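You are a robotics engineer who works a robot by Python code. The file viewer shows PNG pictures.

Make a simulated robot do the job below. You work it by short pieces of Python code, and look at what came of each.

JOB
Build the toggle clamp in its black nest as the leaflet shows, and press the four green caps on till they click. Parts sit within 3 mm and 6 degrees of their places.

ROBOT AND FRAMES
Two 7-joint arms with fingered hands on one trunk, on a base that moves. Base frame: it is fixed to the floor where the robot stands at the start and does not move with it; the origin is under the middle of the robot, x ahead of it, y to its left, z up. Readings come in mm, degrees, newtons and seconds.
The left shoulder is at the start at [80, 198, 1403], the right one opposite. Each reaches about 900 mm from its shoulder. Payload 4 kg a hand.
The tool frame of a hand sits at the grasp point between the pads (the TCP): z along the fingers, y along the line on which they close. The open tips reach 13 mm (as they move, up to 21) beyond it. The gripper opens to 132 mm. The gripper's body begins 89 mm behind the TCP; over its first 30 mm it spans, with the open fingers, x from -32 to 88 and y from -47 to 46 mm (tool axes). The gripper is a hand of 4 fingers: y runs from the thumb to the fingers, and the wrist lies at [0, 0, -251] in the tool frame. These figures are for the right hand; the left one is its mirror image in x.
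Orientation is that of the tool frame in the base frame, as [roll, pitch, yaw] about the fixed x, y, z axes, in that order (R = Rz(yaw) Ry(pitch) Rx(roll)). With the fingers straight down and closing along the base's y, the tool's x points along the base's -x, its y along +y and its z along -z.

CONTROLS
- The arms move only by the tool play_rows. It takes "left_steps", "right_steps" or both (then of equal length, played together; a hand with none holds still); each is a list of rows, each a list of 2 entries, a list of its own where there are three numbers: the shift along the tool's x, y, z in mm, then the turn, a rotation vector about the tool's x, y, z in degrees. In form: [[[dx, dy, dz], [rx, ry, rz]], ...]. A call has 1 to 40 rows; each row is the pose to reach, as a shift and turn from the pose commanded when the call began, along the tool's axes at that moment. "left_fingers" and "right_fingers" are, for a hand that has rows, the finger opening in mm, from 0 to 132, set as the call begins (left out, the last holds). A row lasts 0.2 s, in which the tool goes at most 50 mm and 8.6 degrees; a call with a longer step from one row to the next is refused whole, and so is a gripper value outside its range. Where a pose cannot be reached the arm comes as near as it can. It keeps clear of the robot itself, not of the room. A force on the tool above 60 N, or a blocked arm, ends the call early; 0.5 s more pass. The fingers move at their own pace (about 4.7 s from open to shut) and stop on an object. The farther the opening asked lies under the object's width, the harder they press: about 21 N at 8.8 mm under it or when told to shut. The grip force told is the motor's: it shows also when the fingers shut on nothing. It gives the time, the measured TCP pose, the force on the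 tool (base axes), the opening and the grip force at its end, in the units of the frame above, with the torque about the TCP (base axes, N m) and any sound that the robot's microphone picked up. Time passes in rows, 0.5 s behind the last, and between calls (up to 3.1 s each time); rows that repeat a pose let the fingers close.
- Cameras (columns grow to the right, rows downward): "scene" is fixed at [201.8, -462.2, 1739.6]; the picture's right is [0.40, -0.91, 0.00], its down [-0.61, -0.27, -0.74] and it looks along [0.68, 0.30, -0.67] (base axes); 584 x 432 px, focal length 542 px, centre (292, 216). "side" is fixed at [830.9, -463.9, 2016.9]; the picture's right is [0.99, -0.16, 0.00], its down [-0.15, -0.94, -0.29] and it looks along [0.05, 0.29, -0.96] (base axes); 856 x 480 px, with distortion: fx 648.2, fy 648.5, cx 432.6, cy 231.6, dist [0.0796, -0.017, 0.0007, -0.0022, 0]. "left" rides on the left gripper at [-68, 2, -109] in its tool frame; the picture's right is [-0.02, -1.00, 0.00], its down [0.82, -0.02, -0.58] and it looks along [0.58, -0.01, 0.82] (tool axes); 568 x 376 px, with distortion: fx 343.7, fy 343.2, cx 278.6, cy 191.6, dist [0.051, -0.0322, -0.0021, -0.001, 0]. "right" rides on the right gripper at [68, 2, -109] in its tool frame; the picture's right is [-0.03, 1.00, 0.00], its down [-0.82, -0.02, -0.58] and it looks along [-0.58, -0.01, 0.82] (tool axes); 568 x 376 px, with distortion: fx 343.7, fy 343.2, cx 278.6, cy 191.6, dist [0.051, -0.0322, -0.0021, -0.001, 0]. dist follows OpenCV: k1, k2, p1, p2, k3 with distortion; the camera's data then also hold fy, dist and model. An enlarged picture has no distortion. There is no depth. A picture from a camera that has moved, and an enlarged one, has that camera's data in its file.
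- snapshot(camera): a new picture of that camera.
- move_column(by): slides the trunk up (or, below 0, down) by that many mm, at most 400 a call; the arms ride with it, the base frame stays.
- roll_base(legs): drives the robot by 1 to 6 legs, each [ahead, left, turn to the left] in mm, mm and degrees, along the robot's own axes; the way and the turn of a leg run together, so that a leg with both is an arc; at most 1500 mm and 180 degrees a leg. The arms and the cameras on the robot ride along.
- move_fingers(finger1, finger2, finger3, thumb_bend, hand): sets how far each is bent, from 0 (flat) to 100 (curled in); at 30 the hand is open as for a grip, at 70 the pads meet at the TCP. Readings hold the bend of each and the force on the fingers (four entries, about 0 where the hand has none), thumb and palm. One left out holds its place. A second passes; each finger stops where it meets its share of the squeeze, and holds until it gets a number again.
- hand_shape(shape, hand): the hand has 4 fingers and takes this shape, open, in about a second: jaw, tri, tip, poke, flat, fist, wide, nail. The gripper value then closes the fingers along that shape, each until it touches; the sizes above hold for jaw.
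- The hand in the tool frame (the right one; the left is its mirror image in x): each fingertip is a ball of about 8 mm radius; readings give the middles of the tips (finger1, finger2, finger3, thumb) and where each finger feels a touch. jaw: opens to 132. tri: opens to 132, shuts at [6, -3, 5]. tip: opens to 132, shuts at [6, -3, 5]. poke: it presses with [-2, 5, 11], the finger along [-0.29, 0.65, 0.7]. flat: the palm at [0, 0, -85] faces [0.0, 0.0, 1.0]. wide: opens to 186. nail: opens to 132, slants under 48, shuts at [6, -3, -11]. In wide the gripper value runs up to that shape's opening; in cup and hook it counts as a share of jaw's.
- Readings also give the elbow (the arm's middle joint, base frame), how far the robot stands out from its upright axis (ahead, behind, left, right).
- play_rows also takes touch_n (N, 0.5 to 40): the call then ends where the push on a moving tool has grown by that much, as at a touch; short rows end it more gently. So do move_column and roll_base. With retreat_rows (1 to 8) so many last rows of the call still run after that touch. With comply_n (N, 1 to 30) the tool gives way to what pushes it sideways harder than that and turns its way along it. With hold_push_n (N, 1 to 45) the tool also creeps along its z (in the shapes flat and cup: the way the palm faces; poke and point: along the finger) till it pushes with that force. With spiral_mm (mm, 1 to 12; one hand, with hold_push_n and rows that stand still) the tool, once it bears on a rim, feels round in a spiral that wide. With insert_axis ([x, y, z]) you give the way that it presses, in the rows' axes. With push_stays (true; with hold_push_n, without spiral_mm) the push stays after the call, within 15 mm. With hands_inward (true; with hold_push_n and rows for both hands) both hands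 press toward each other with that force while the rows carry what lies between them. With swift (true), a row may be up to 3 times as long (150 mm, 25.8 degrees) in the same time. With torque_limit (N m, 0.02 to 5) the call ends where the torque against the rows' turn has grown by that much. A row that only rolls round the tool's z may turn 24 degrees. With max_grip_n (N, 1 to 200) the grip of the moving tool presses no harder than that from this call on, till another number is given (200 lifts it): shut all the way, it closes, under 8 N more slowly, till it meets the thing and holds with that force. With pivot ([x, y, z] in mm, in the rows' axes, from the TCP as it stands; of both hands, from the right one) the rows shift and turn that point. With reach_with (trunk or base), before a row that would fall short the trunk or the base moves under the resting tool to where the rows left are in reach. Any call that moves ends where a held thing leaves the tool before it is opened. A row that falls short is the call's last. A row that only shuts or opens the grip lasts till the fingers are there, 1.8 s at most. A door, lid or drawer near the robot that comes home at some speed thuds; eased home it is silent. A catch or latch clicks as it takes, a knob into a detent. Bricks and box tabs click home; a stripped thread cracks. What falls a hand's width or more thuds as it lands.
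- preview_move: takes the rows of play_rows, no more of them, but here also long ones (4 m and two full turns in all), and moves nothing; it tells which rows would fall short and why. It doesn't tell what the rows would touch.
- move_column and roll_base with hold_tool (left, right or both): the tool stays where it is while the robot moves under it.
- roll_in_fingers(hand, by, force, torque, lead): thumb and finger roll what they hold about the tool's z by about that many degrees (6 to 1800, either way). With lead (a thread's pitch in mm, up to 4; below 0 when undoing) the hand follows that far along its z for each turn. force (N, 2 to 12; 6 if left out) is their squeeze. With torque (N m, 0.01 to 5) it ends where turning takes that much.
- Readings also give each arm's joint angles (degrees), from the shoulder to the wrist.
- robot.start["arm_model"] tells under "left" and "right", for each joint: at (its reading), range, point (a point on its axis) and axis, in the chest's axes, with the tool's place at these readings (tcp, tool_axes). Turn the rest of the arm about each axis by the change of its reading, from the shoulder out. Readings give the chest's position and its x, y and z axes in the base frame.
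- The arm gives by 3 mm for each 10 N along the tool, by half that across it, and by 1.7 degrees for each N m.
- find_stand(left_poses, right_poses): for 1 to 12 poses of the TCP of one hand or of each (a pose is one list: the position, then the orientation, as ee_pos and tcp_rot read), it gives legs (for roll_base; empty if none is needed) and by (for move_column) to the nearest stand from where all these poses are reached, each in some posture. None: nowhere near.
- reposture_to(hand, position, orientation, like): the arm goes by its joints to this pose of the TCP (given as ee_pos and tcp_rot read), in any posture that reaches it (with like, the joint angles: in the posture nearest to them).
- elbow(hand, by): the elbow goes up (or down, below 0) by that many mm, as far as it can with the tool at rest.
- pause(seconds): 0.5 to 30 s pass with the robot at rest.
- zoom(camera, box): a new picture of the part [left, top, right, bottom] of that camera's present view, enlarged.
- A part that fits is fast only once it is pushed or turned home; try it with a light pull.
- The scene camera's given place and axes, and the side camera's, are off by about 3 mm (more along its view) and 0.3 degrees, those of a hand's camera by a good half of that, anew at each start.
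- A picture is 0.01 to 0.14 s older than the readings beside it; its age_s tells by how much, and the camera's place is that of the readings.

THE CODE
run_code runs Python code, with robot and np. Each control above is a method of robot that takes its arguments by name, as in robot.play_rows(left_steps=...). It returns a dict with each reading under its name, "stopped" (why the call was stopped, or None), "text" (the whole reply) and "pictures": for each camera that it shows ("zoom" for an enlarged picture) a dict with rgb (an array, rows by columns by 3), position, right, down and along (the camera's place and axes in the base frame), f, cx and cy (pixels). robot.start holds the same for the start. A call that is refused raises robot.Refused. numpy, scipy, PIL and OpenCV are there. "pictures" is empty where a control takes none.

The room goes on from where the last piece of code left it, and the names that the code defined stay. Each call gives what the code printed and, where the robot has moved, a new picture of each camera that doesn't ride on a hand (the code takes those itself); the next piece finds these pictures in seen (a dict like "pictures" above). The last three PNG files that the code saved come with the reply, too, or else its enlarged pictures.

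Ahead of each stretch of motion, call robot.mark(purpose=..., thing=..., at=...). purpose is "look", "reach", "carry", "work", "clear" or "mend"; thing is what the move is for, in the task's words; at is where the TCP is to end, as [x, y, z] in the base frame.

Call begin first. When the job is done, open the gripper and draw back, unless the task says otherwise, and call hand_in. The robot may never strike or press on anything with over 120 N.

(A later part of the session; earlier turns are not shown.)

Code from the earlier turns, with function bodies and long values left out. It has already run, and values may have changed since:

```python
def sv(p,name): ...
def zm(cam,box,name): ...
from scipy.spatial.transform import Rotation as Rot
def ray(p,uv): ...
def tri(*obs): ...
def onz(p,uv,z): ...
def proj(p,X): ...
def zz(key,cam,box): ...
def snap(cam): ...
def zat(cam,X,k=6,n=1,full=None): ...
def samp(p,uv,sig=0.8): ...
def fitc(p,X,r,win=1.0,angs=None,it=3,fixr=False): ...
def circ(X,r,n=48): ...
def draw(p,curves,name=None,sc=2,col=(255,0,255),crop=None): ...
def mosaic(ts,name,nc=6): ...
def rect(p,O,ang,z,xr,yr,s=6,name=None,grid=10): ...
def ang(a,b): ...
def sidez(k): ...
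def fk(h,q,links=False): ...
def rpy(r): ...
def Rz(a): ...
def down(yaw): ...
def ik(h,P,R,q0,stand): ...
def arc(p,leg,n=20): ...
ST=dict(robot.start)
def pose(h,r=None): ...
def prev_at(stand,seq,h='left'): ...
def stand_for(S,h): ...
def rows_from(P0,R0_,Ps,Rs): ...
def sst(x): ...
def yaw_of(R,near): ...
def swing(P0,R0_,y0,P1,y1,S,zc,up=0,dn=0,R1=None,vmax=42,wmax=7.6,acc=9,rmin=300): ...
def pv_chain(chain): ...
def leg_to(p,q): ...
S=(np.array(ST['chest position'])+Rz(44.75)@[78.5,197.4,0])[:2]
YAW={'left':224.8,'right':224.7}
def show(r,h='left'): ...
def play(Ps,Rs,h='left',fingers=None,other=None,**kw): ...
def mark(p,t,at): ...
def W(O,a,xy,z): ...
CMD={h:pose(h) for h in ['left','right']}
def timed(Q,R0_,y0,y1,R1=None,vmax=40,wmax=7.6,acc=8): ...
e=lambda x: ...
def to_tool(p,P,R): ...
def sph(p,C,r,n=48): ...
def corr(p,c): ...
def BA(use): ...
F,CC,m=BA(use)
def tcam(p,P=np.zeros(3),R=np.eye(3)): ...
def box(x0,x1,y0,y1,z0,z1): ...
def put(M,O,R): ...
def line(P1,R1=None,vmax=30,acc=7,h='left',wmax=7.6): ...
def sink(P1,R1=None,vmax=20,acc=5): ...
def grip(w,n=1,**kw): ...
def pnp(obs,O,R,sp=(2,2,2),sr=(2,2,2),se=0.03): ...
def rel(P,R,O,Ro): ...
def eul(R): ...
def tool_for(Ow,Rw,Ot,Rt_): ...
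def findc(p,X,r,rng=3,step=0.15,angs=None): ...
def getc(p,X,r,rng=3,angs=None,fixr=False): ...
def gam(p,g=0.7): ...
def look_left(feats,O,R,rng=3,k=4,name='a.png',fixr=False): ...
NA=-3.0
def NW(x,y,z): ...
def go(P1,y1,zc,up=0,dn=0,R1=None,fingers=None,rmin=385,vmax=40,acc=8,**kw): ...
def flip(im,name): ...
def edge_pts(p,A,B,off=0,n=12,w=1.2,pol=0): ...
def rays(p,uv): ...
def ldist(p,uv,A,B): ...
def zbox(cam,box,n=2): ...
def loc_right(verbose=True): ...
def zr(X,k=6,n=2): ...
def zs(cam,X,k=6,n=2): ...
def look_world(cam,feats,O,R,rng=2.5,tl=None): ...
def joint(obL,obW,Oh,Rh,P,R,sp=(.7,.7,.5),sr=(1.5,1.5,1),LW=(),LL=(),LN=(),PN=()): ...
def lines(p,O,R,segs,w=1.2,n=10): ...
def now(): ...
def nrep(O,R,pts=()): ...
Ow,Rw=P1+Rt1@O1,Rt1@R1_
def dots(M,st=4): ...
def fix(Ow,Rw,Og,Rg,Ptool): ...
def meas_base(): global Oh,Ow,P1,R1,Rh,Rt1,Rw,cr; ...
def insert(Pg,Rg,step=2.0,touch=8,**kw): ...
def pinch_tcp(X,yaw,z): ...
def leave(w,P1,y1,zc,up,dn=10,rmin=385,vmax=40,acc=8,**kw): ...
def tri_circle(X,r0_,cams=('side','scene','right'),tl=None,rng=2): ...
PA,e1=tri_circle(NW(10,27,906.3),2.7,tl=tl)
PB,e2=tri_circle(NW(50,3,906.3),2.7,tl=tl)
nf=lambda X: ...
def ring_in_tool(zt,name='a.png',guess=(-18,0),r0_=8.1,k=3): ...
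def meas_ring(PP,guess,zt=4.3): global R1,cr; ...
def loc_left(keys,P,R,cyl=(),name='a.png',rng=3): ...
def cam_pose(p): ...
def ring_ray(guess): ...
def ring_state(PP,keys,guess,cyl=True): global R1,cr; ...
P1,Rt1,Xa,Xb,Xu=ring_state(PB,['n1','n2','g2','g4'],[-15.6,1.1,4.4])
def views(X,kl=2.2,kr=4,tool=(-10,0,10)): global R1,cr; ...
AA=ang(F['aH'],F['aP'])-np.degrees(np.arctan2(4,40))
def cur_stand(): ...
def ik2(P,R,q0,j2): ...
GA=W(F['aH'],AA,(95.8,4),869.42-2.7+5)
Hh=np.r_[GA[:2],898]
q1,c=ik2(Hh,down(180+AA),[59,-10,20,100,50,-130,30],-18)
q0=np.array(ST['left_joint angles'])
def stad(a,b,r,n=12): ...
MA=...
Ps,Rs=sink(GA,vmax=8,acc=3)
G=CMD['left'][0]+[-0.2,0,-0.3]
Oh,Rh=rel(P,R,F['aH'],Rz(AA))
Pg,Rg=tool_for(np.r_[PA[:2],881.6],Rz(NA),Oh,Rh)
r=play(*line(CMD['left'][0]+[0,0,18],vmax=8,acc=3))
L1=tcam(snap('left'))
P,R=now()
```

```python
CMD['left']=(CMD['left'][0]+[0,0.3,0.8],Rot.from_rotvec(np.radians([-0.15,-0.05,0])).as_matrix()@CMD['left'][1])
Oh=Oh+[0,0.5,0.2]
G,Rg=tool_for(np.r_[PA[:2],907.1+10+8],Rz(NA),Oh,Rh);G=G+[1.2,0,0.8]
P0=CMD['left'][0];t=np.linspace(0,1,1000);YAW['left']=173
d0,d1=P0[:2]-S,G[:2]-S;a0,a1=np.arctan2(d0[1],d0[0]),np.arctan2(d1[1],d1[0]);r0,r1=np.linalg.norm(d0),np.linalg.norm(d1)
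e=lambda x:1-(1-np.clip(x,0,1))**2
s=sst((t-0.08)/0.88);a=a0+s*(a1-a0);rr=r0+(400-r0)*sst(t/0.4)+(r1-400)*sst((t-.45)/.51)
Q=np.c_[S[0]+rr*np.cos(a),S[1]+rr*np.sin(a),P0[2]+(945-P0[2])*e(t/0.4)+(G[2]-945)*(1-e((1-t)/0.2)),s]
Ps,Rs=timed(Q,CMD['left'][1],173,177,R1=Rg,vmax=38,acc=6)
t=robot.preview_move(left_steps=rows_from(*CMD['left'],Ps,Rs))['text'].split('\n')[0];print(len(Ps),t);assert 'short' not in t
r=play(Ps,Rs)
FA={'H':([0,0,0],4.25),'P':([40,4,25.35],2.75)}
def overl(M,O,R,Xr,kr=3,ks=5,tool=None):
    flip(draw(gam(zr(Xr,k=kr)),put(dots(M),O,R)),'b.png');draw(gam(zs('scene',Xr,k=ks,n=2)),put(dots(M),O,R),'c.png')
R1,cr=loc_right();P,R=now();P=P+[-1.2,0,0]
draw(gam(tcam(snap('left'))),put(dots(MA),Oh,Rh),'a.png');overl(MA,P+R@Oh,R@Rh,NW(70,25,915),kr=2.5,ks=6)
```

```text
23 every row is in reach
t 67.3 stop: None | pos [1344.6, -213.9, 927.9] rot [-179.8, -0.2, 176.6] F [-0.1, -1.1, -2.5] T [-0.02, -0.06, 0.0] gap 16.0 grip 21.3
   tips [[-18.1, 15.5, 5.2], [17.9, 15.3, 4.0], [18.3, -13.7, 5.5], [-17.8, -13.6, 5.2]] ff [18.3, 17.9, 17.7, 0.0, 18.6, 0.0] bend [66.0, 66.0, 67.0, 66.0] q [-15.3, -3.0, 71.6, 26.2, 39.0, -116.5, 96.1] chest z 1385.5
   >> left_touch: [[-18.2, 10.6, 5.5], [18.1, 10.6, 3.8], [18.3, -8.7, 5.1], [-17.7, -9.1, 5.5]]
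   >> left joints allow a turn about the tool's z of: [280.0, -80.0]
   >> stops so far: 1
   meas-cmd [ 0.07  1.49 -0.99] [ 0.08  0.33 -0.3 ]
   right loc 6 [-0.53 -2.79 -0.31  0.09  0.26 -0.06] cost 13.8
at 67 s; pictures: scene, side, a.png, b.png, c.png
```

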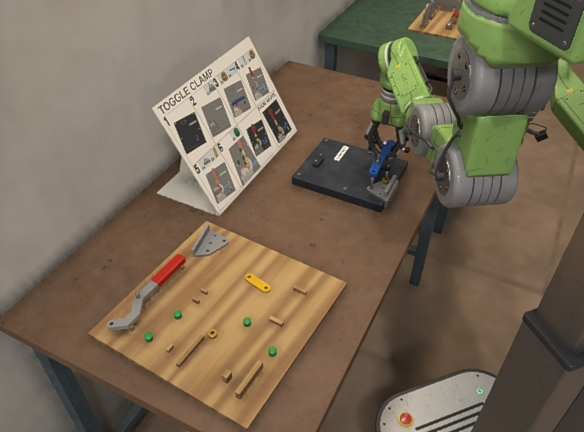

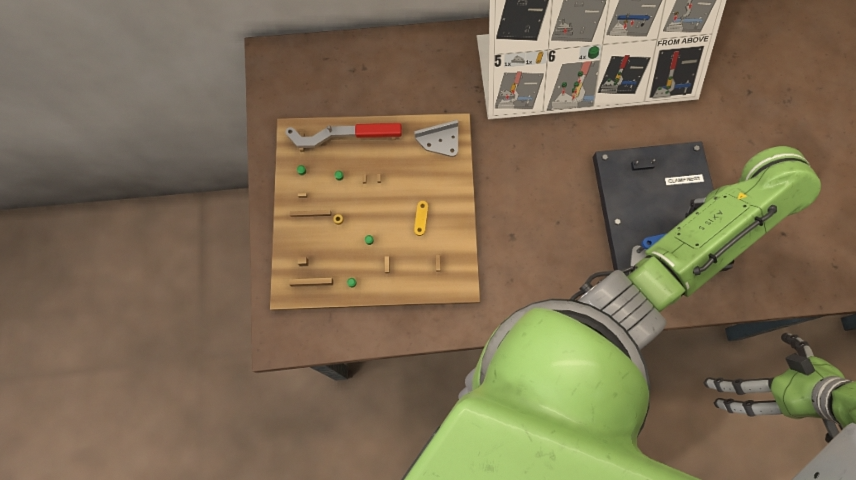

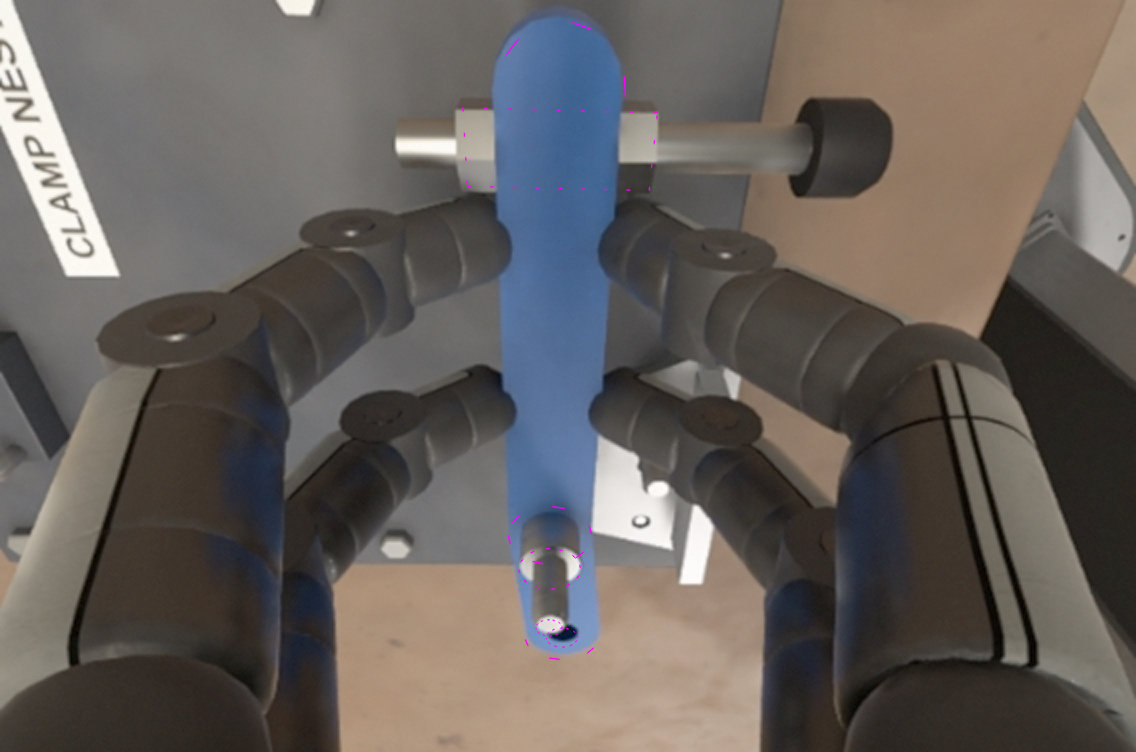

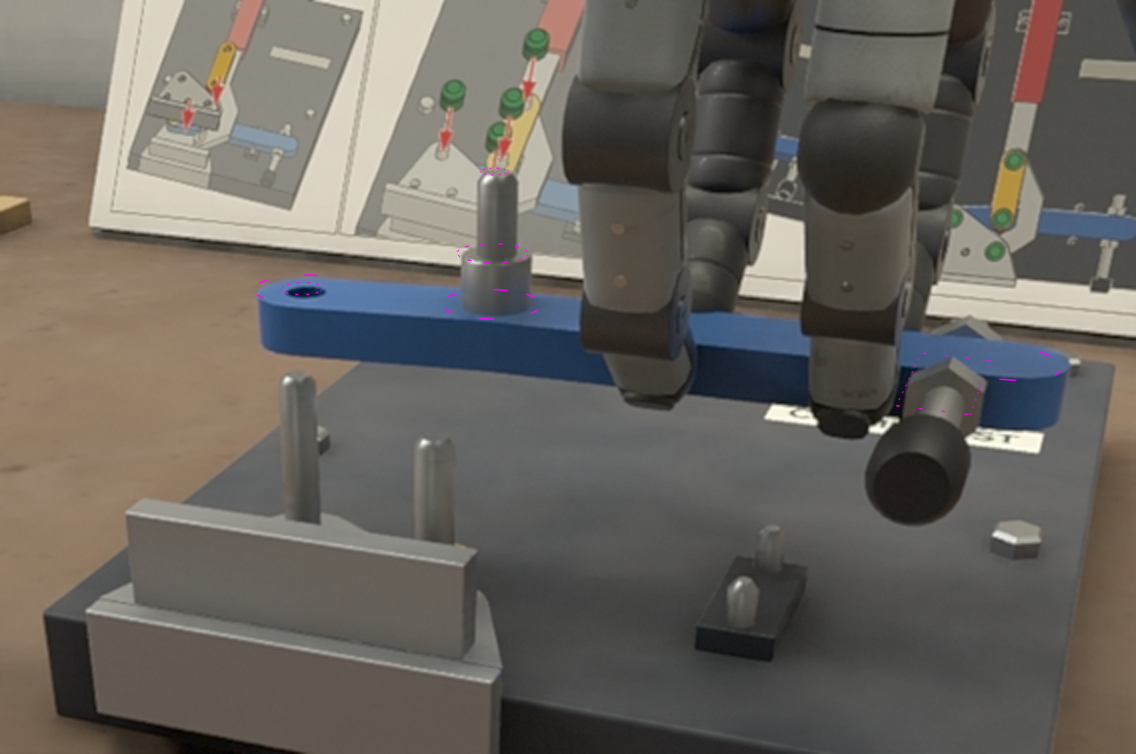

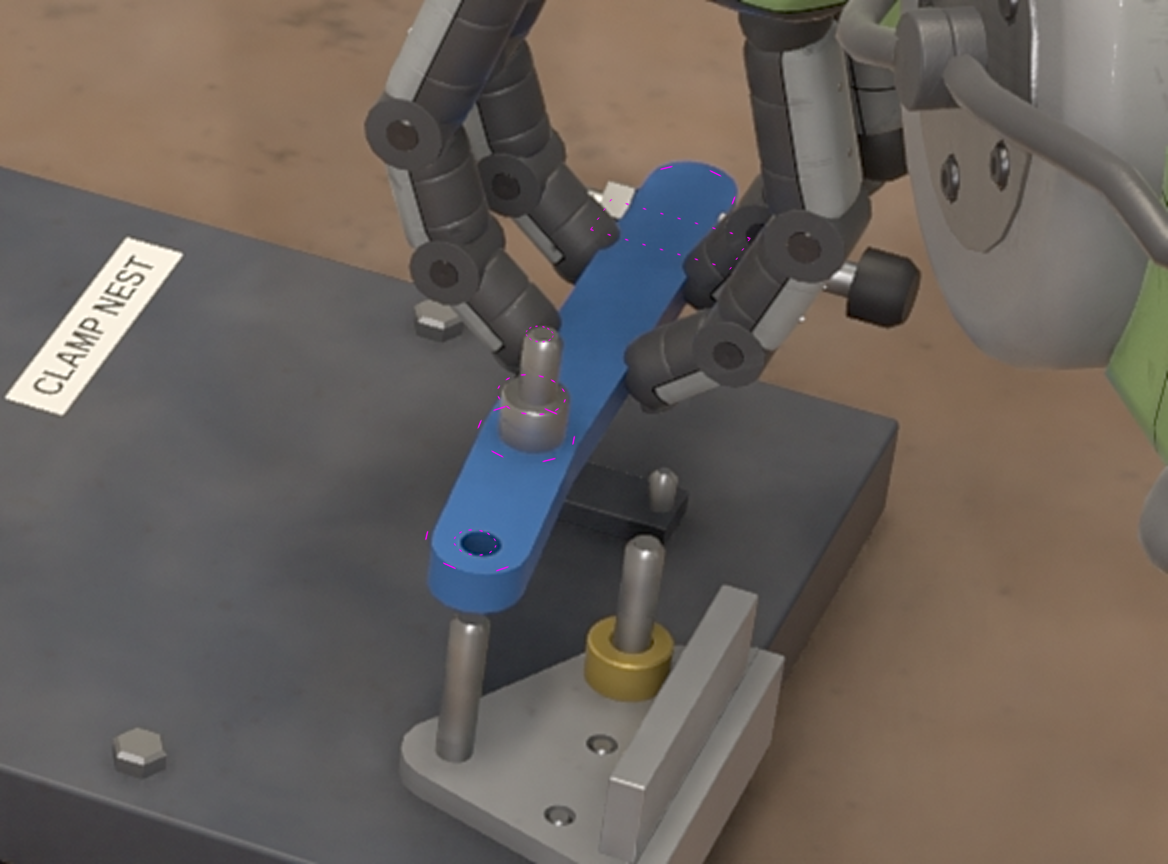

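```python
def anchor_right(pins):
    """shift the right camera so that the visible pin tops fit"""
    global cr
    d=[]
    for X in pins:
        p=zr(X);Xc,r_,e_,uv=getc(p,X,2.75,rng=0.9,fixr=True);c,dd=ray(p,uv);v=X-c;d.append(v-dd*(v@dd))
    print('   anchor',np.array(d).round(2).tolist());cr=cr.copy();cr[:3]+=np.mean(d,0)
def meas_arm(first=False):
    global R1,cr,Ow,Rw,P1,Rt1,Oh,Rh
    R1,cr=loc_right();anchor_right([PB]);P,R=now();P=P+[-1.2,-.3,0];tl=[]
    obL=look_left({'P':FA['P'],'E':([140,4,0],10,np.arange(-80,81,8))},Oh,Rh,rng=1,name=None,k=3.5);obL.pop('E')
    obW=look_world('scene',FA,P+R@Oh,R@Rh,rng=2,tl=tl);obW.update(look_world('right',{'H':FA['H']},P+R@Oh,R@Rh,rng=2,tl=tl))
    O1,R1_,P1,Rt1=joint(obL,obW,Oh,Rh,P,R,sp=(.5,.5,.5),sr=(1.5,.5,.5));Ow,Rw=P1+Rt1@O1,Rt1@R1_
    pl=tcam(zat('left',[0,0,3],k=1.3,full=tcam(snap('left')),n=2))
    LL=lines(pl,O1,R1_,[([88,14,0],[104,14,0]),([88,-6,0],[104,-6,0]),([50,14,0],[68,14,0]),([50,-6,0],[68,-6,0]),([124,14,0],[138,14,0]),([124,-6,0],[138,-6,0])],w=.9,n=4)
    LW=lines(zr(Ow+Rw@[40,4,15]),Ow,Rw,[([40,4,13],[40,4,22],4)],w=.7)+lines(obW['P','scene'][0],Ow,Rw,[([40,4,14],[40,4,22],4)],w=.7)
    LW+=lines(zr(Ow+Rw@[95,0,-5],k=4),Ow,Rw,[([45,-6,-10],[68,-6,-10]),([90,-6,-10],[105,-6,-10])],w=1.2,n=5)
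    Oh,Rh,P1,Rt1=joint(obL,obW,Oh,Rh,P,R,sp=(.5,.5,.5),sr=(1.5,.5,.5),LL=LL,LW=LW);Ow,Rw=P1+Rt1@Oh,Rt1@Rh
    nrep(Ow,Rw,[[0,0,-10],[100,4,-10]]);print('   hole bottom - pin',nf(Ow+Rw@[0,0,-10])-nf(PA),'tcp',P1,'cmd',CMD['left'][0]);mosaic(tl,'a.png',3)
    overl(MA,Ow,Rw,NW(70,25,915),kr=2.5,ks=6)
meas_arm()
```

```text
right loc 6 [-0.56 -2.8  -0.33  0.09  0.26 -0.06] cost 13.8
   anchor [[0.69, 0.2, -0.06]]
    P d [ 0.79 -0.39  0.  ] r 2.74 e 0.017
    E d [0.51 0.48 0.  ] r 10.00 e 0.039
    scene H d [-0.02 -0.87  0.  ] e 0.142
    scene P d [-2.78  0.22  0.  ] e 0.061
    right H d [ 2.47 -1.94  0.  ] e 0.099
   joint: part [-0.46 -0.16  0.19  1.17 -0.07 -0.7 ] tool [ 1.03  1.16 -0.45 -0.02 -0.01 -0.02] cost 22.7
   joint: part [-0.62  0.2  -0.12 -0.14 -0.35 -0.51] tool [ 0.88  0.71 -0.18 -0.05 -0.01  0.03] cost 29.6
   nest frame: origin [ 12.42  28.24 924.38] rot [ 0.17 -0.11  0.23] [[12.44, 28.27, 914.38], [112.42, 32.68, 914.58]]
   hole bottom - pin [2.24 1.45 7.25] tcp [1344.99 -213.86  927.44] cmd [1344.53 -215.39  928.89]
at 67 s; pictures: a.png, b.png, c.png
```

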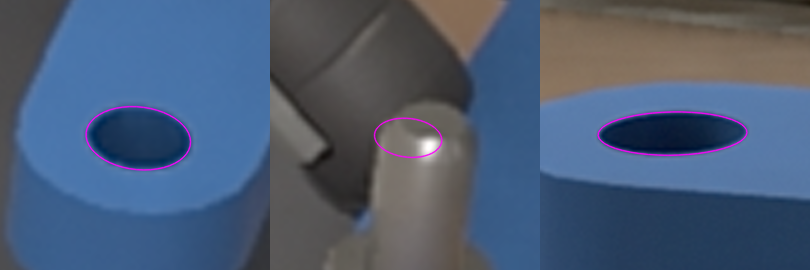

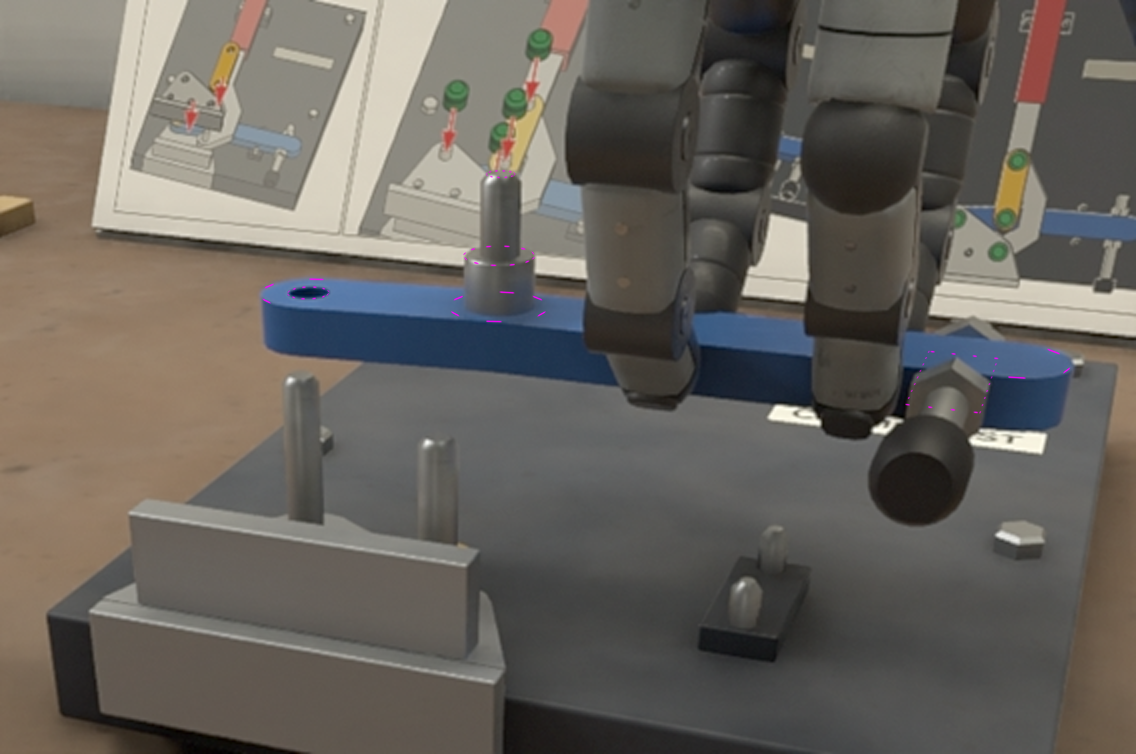

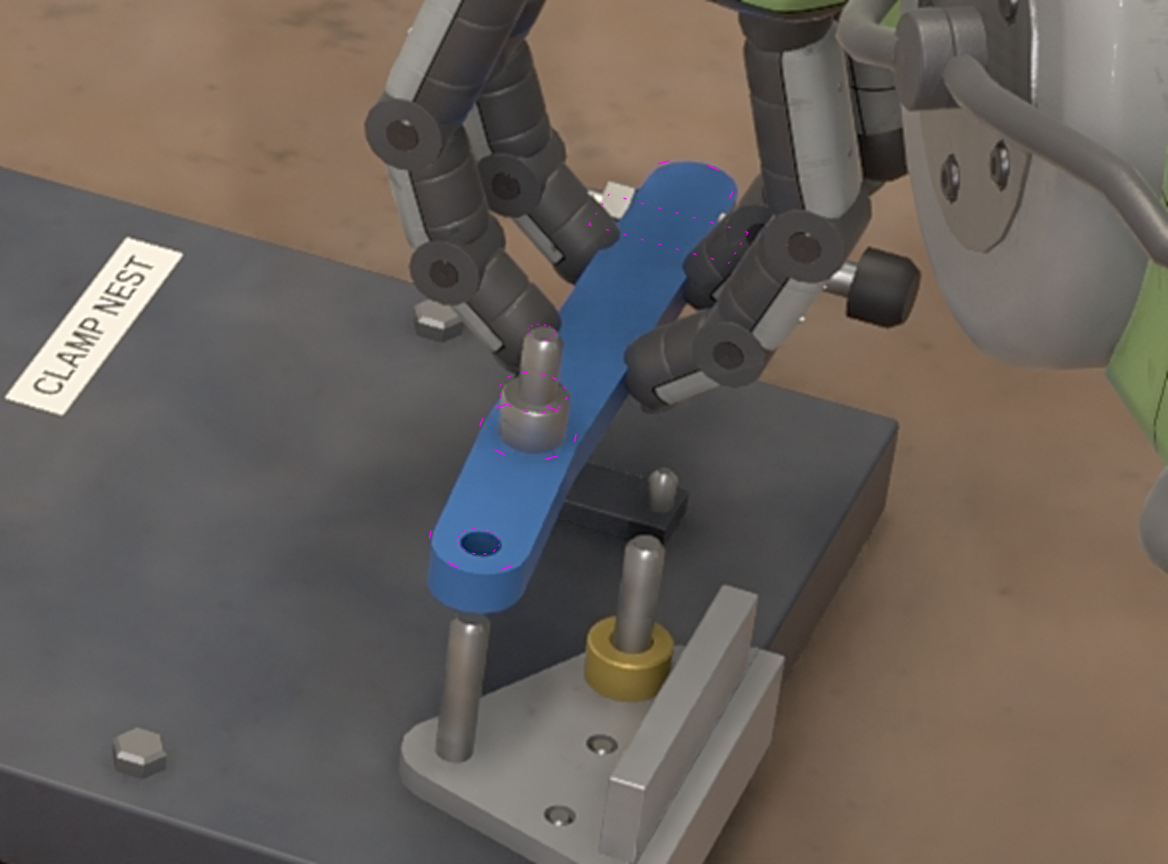

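```python
Pg,Rg=fix(Ow,Rw,np.r_[PA[:2]+[0.3,-0.3],907.1+10+1.8],Rz(NA+0.15),P1)
r=play(*sink(Pg,Rg,vmax=4,acc=2),touch_n=4)
def anchor_right(pins,zr_=(-12,-4)):
    """shift the right camera sideways so that the pins' outlines fit"""
    global cr
    d=[]
    for X in pins:
        p=zr(X);A,B=X+[0,0,zr_[0]],X+[0,0,zr_[1]]
        m=np.mean([np.median(ldist(p,edge_pts(p,A,B,o,10,1.0),A,B)) for o in(-4,4)]);N=np.cross([0,0,1],X-p['position']);d.append(-m*N/np.linalg.norm(N))
    print('   anchor',np.array(d).round(2).tolist());cr=cr.copy();cr[:3]+=np.mean(d,0)
def hole_check(Xh,r0_,pin,pins,name='a.png',rng=2):
    global R1,cr
    R1,cr=loc_right();anchor_right(pins);tl=[]
    ob=look_world('scene',{'H':(Xh,r0_)},np.zeros(3),np.eye(3),rng=rng,tl=tl);ob.update(look_world('right',{'H':(Xh,r0_)},np.zeros(3),np.eye(3),rng=rng,tl=tl))
    X,e_=tri(*[o[:2] for o in ob.values()]);print('   hole',X,e_,'- pin',X-pin);mosaic(tl,name,2);return X
Xh=hole_check(np.r_[PA[:2],918.9],4.25,PA,[PA,PB])
overl(MA,np.r_[PA[:2],Xh[2]],Rz(NA),NW(30,25,910),kr=5,ks=6)
```

```text
t 68.4 stop: None | pos [1342.6, -216.9, 921.4] rot [-179.9, -0.2, 176.6] F [-0.7, -0.2, -2.9] T [-0.01, -0.08, -0.02] gap 16.3 grip 20.8
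   tips [[-17.6, 14.8, 3.7], [17.9, 15.3, 4.0], [18.7, -14.6, 4.2], [-17.8, -13.6, 5.2]] ff [19.0, 18.0, 18.3, 0.0, 18.9, 0.0] bend [66.0, 66.0, 67.0, 65.0] q [-15.4, -3.8, 71.4, 26.7, 38.5, -115.7, 95.7] chest z 1385.5
   >> left_touch: [[-17.3, 10.9, 3.9], [18.1, 10.8, 4.5], [17.2, -8.8, 3.3], [-17.7, -9.2, 5.2]]
   >> left joints allow a turn about the tool's z of: [280.0, -80.0]
   >> stops so far: 1
   meas-cmd [ 0.06  0.22 -1.82] [ 0.35  0.21 -0.22]
   right loc 5 [ 0.02 -2.18  0.04  0.    0.31  0.03] cost 11.1
   anchor [[-0.18, -0.07, 0.0], [0.23, 0.07, -0.0]]
    scene H d [-1.42 -0.7   0.  ] e 0.135
    right H d [-0.86 -0.23  0.  ] e 0.065
   hole [1246.13 -214.36  918.84] 0.21 - pin [-0.84 -0.53 11.72]
at 68 s; pictures: scene, side, a.png, b.png, c.png
```

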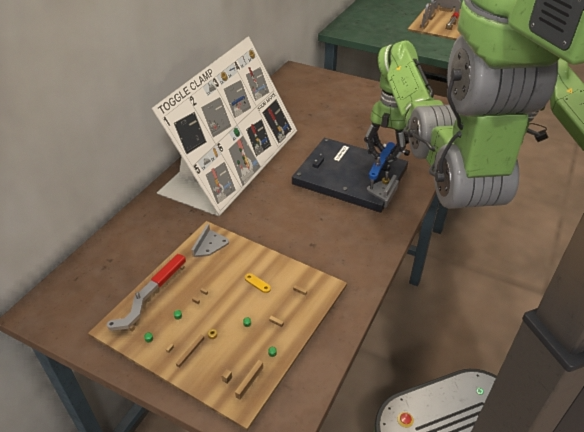

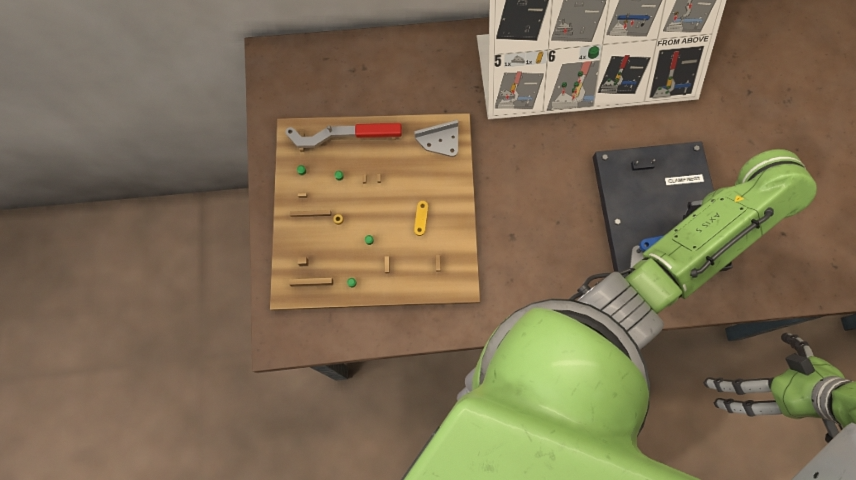

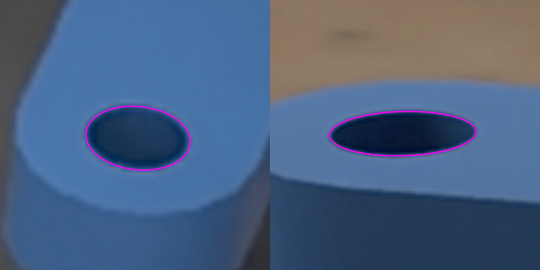

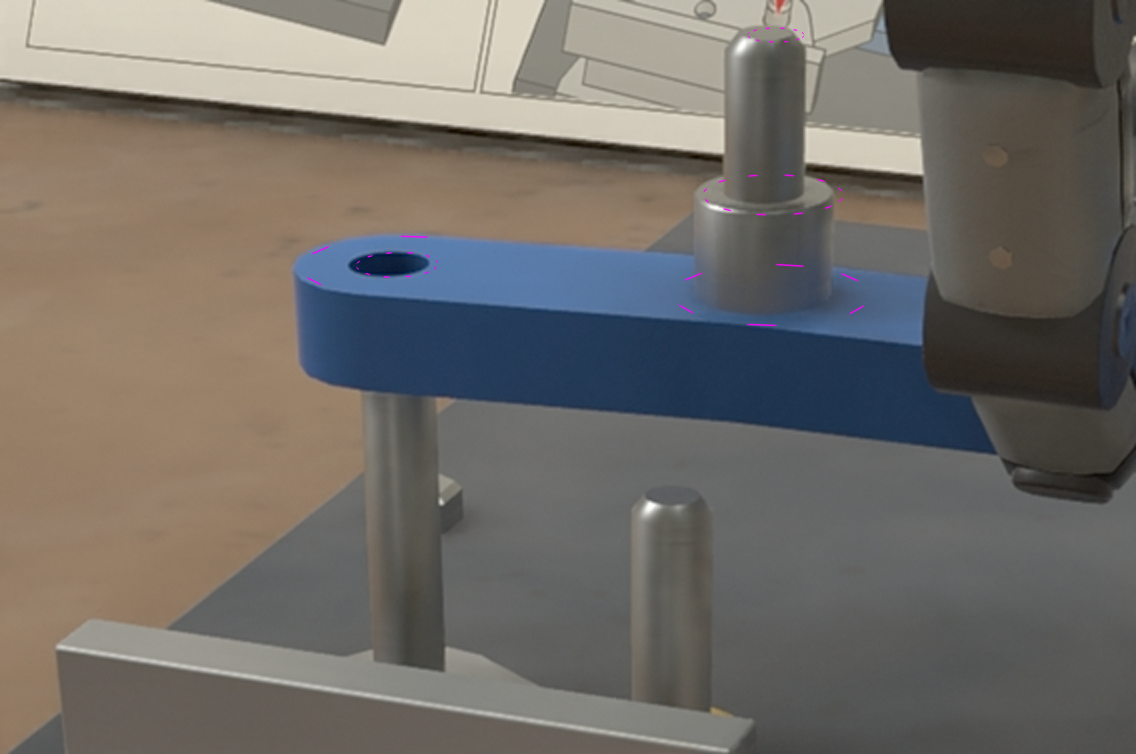

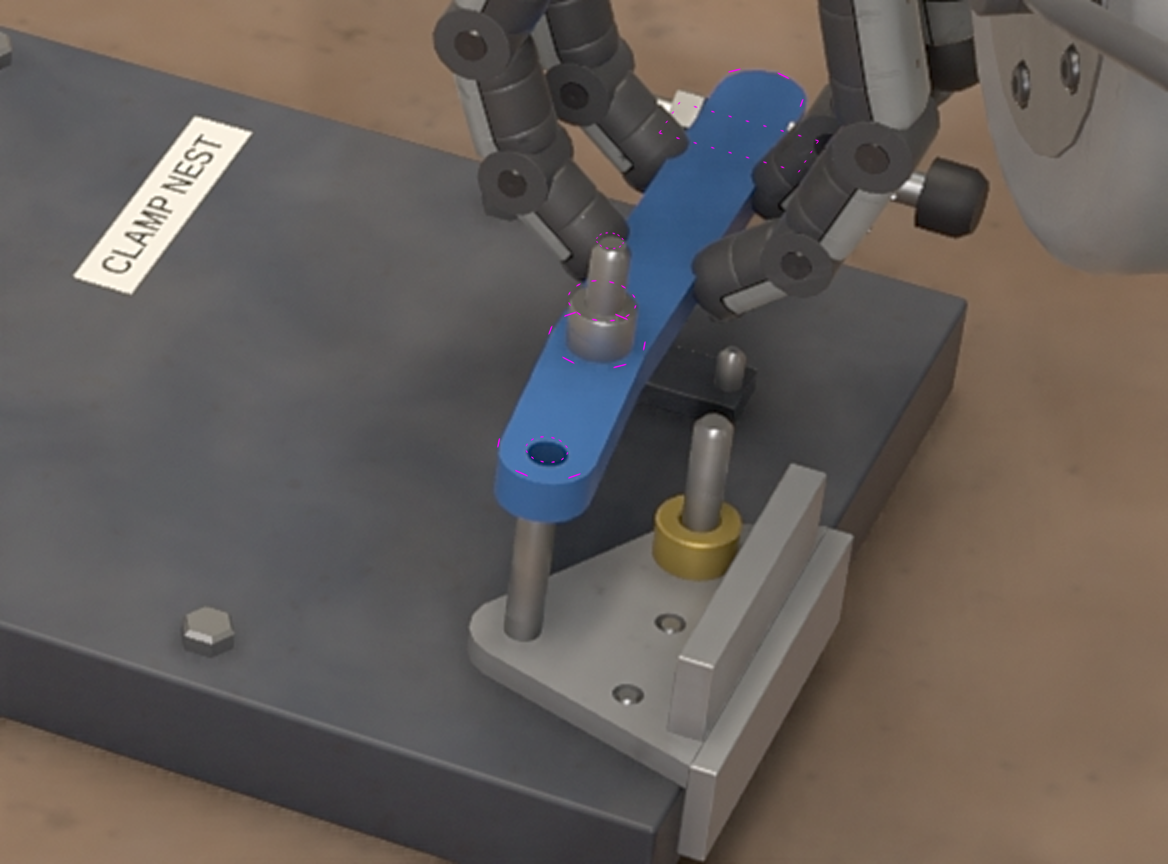

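```python
def slide(dxy,depth,touch=4,first=(0.6,2,3.5,5.5,8),step=4,last=(3,1.5),Rg=None):
    Pc,Rc=CMD['left'];Rg=Rc if Rg is None else Rg
    d=list(first);a,b=d[-1],depth-last[0]
    if b>a+0.5: d+=list(np.linspace(a,b,int(np.ceil((b-a)/step))+1)[1:])
    d+=[depth-x for x in last[1:] if depth-x>d[-1]]+[depth]
    xy=Pc[:2]+dxy;r=play([np.r_[xy,Pc[2]-x] for x in d],[Rg]*len(d),touch_n=touch)
    if r['stopped']: CMD['left']=(np.r_[xy,CMD['left'][0][2]],Rg)
    return r
r=slide(np.array([0.55,0.35]),38.5,touch=4.5)
R1,cr=loc_right();P,R=now();print('arm top z',(P+R@Oh)[2])
overl(MA,np.r_[PA[:2],881.6],Rz(NA),NW(70,25,880),kr=2.5,ks=6)
draw(gam(tcam(snap('left'))),put(dots(MA),Oh,Rh),'a.png')
```

```text
t 71.6 stop: None | pos [1342.9, -216.5, 884.4] rot [-179.9, -0.1, 176.6] F [0.1, 1.7, -0.5] T [-0.01, -0.01, -0.05] gap 16.3 grip 20.5
   tips [[-17.6, 14.8, 3.7], [17.9, 15.3, 4.0], [18.7, -14.6, 4.2], [-19.2, -14.5, 5.0]] ff [19.9, 18.9, 18.8, 0.0, 18.4, 0.0] bend [66.0, 66.0, 67.0, 66.0] q [-15.4, -2.1, 65.2, 26.6, 35.1, -109.0, 92.3] chest z 1385.5
   >> left_touch: [[-17.9, 10.9, 3.3], [17.8, 11.4, 4.2], [18.5, -9.8, 3.3], [-18.4, -8.8, 4.9]]
   >> left joints allow a turn about the tool's z of: [270.0, -80.0]
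   >> stops so far: 1
   meas-cmd [-0.19  0.27 -0.32] [ 0.34  0.11 -0.22]
   right loc 5 [-0.11 -2.04  0.22 -0.07  0.26  0.04] cost 13.9
arm top z 880.8786584111203
at 72 s; pictures: scene, side, b.png, c.png, a.png
```

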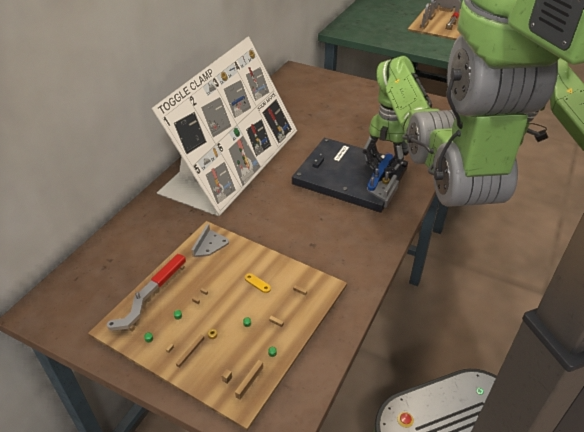

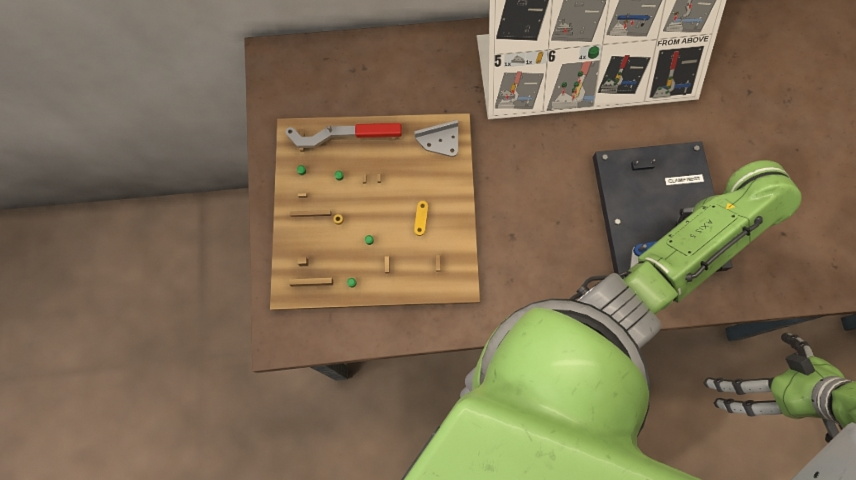

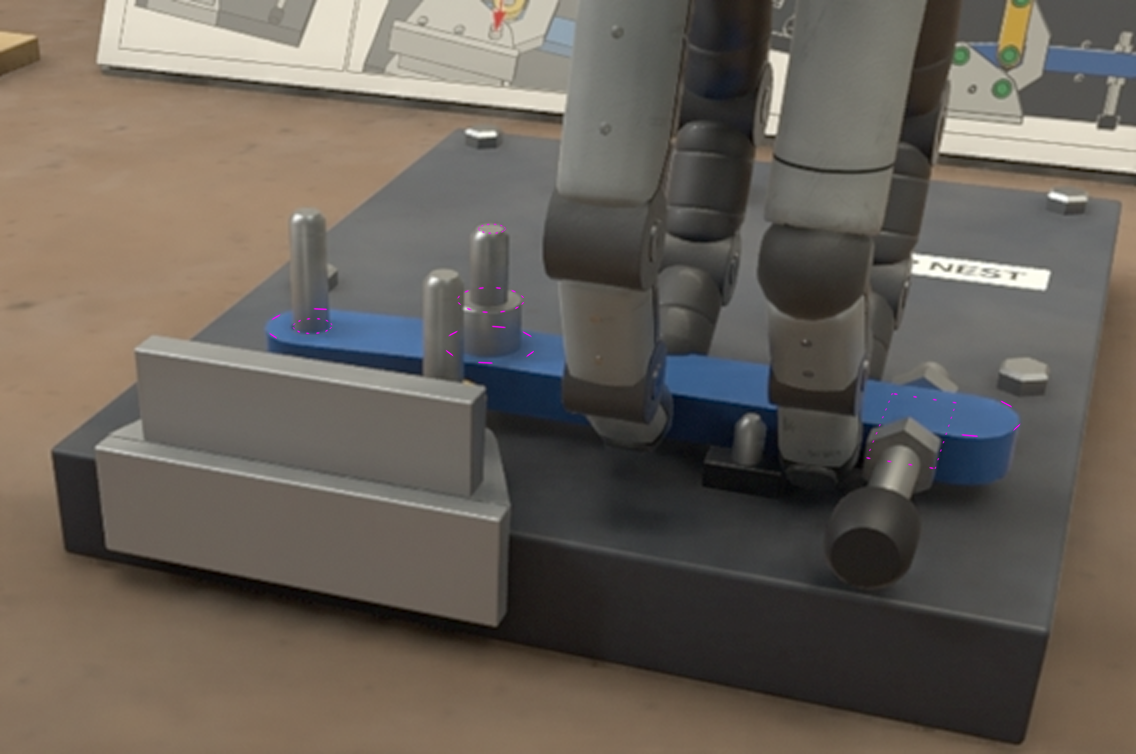

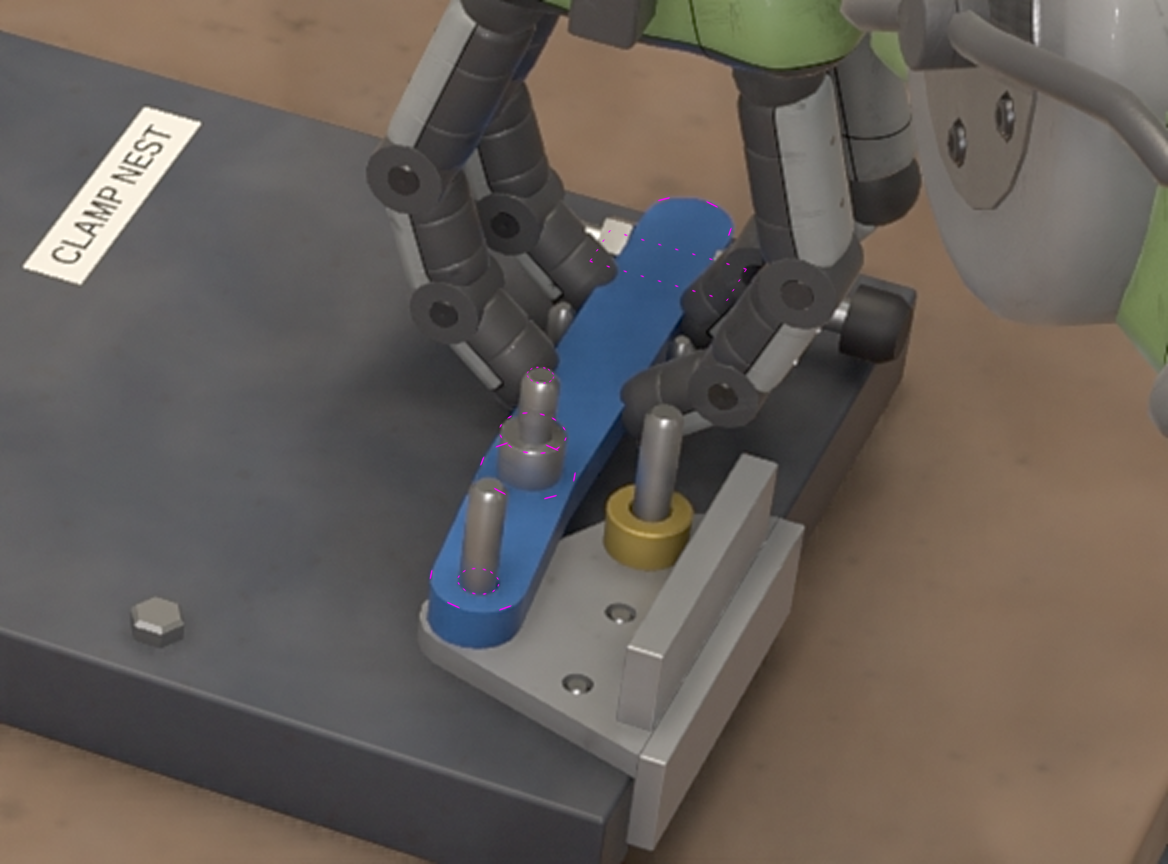

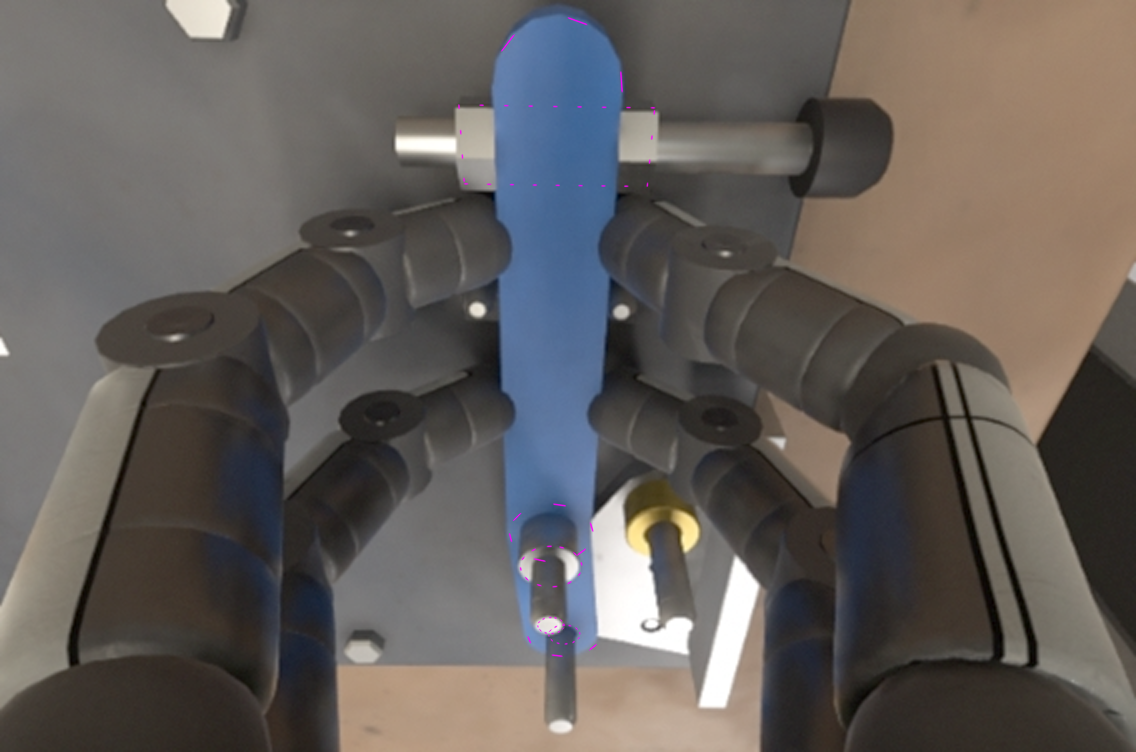

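```python
HA=ang(F['hH'],F['hP']);GH=W(F['hH'],HA,(99.5,0),871.46-4.5+5);print(HA,GH,np.linalg.norm(GH[:2]-S))
Ps,Rs=swing(*CMD['left'],YAW['left'],GH+[0,0,36],180+HA,S,935,up=25,dn=5,rmin=385)
P2,R2=swing(GH,down(180+HA),180+HA,NW(50,102.5,926),267,S,940,up=20,dn=5,rmin=385)
sub=lambda a:a[2:-1:3]+[a[-1]]
PP=sub(Ps)+[GH]+sub(P2)+[NW(50,102.5,892)];RR=sub(Rs)+[down(180+HA)]+sub(R2)+[down(267)];print(len(sub(Ps)),len(PP))
print(robot.preview_move(left_steps=rows_from(*CMD['left'],PP,RR))['text'])
print(ik('left',GH,down(180+HA),np.array([65,40,10,30,30,-100,0.]),cur_stand()))
print(ik('left',NW(50,102.5,926),down(267),np.array([-4,0,70,20,35,-110,170.]),cur_stand()))
```

```text
-6.92896695679622 [741.8  109.11 871.96] 588.3844349797538
8 17
every row is in reach
left fingertips at the last pose, as now bent (base frame): [[1277.0, -122.0, 887.0], [1275.0, -158.0, 887.0], [1304.0, -159.0, 887.0], [1306.0, -122.0, 886.0]]
(array([ 64.79,  55.24,   0.06,  22.24,  27.6 , -92.67,   1.23]), 0.005439615700801304)
(array([  -4.01,   -3.88,   79.05,   15.37,   35.71, -110.33,  172.  ]), 0.0011266038641055663)
at 72 s; pictures: scene, side
```

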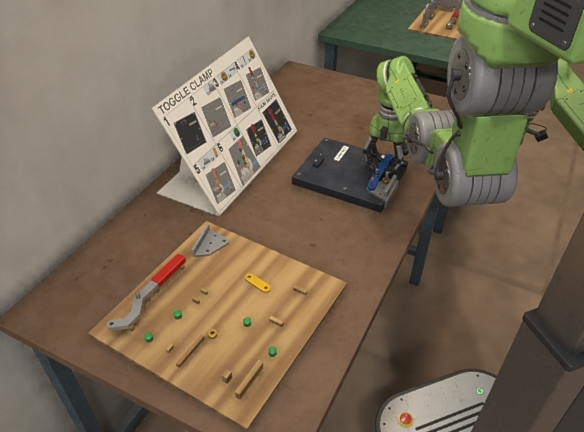

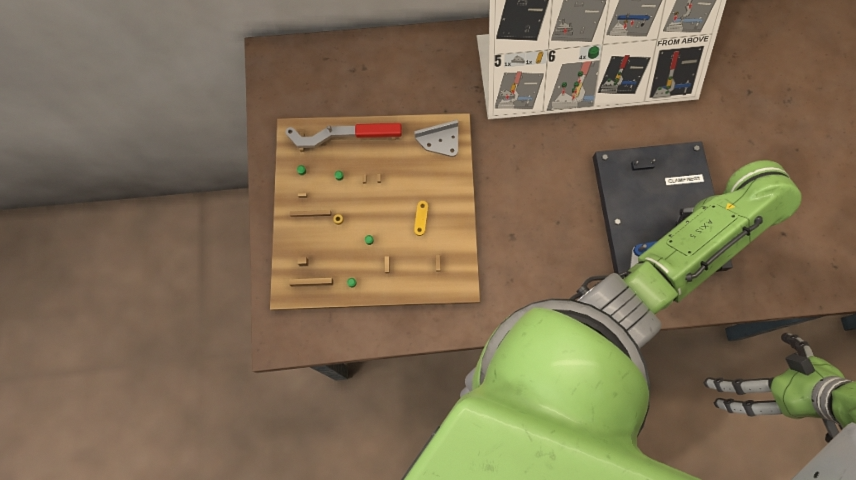

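```python
CMD['left']=(CMD['left'][0]+[0,0.3,-0.4],Rot.from_rotvec(np.radians([0.1,0.0,-0.05])).as_matrix()@CMD['left'][1])
mark('reach','red handle',GH)
r=leave(30,GH+[0,0,38],180+HA,935,up=28,dn=5,acc=7)
P,R=now();print(P-CMD['left'][0],eul(R))
oh=np.array([[6.5,6],[22,-12],[41.5,-12],[73.5,9],[124,9],[124,-9],[79,-9],[47,-30],[14,-30],[-7,-6]],float)
MH=[np.c_[oh,np.zeros(len(oh))],circ([0,0,0],4.25),circ([0,0,0],9),circ([76,0,15.2],2.75)]+box(124,208,-12,12,3,3)[:1]
L1=tcam(snap('left'),P,R);draw(gam(L1),put(dots(MH),F['hH'],Rz(HA)),'a.png')
draw(gam(zs('scene',GH,k=3.5,n=1)),put(dots(MH),F['hH'],Rz(HA)),'b.png')
R1,cr=loc_right();anchor_right([PA,PB]);tl=[]
for nm,X0 in [('A',PA),('B',PB),('C',NW(50.2,31,907))]:
    X,e_=tri_circle(X0,2.75,cams=('side','right'),tl=tl,rng=1);print(nm,X,nf(X),e_)
mosaic(tl,'c.png',2)
```

```text
25 every row is in reach
t 78.4 stop: None | pos [740.8, 108.4, 911.4] rot [-180.0, 0.0, 172.9] F [-0.1, 0.2, -0.2] T [-0.01, -0.01, -0.01] gap 30.5 grip 0.1
   tips [[-17.5, 22.5, 4.6], [18.2, 22.8, 4.9], [17.8, -23.2, 5.5], [-18.1, -23.2, 4.3]] ff [0.0, 0.0, 0.0, 0.0, 0.1, 0.1] bend [61.0, 61.0, 61.0, 61.0] q [64.8, 43.5, 23.6, 17.2, 31.5, -101.5, 5.0] chest z 1383.3
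   >> left joints allow a turn about the tool's z of: [180.0, -170.0]
   >> stops so far: 1
   meas-cmd [-1.   -0.71  1.44] [-0.    0.   -0.17]
[-0.96 -0.64  1.27] [-179.98   -0.03  172.91]
   right loc 8 [-0.17 -1.67 -0.06 -0.01  0.11 -0.01] cost 9.3
   anchor [[0.2, 0.08, -0.0], [0.13, 0.04, -0.0]]
A [1246.69 -213.7   906.91] [  9.92  26.93 906.91] 0.03
B [1285.45 -239.56  907.04] [ 49.97   3.14 907.04] 0.1
C [1286.83 -212.12  906.95] [ 49.92  30.61 906.95] 0.13
at 78 s; pictures: scene, side, a.png, b.png, c.png
```

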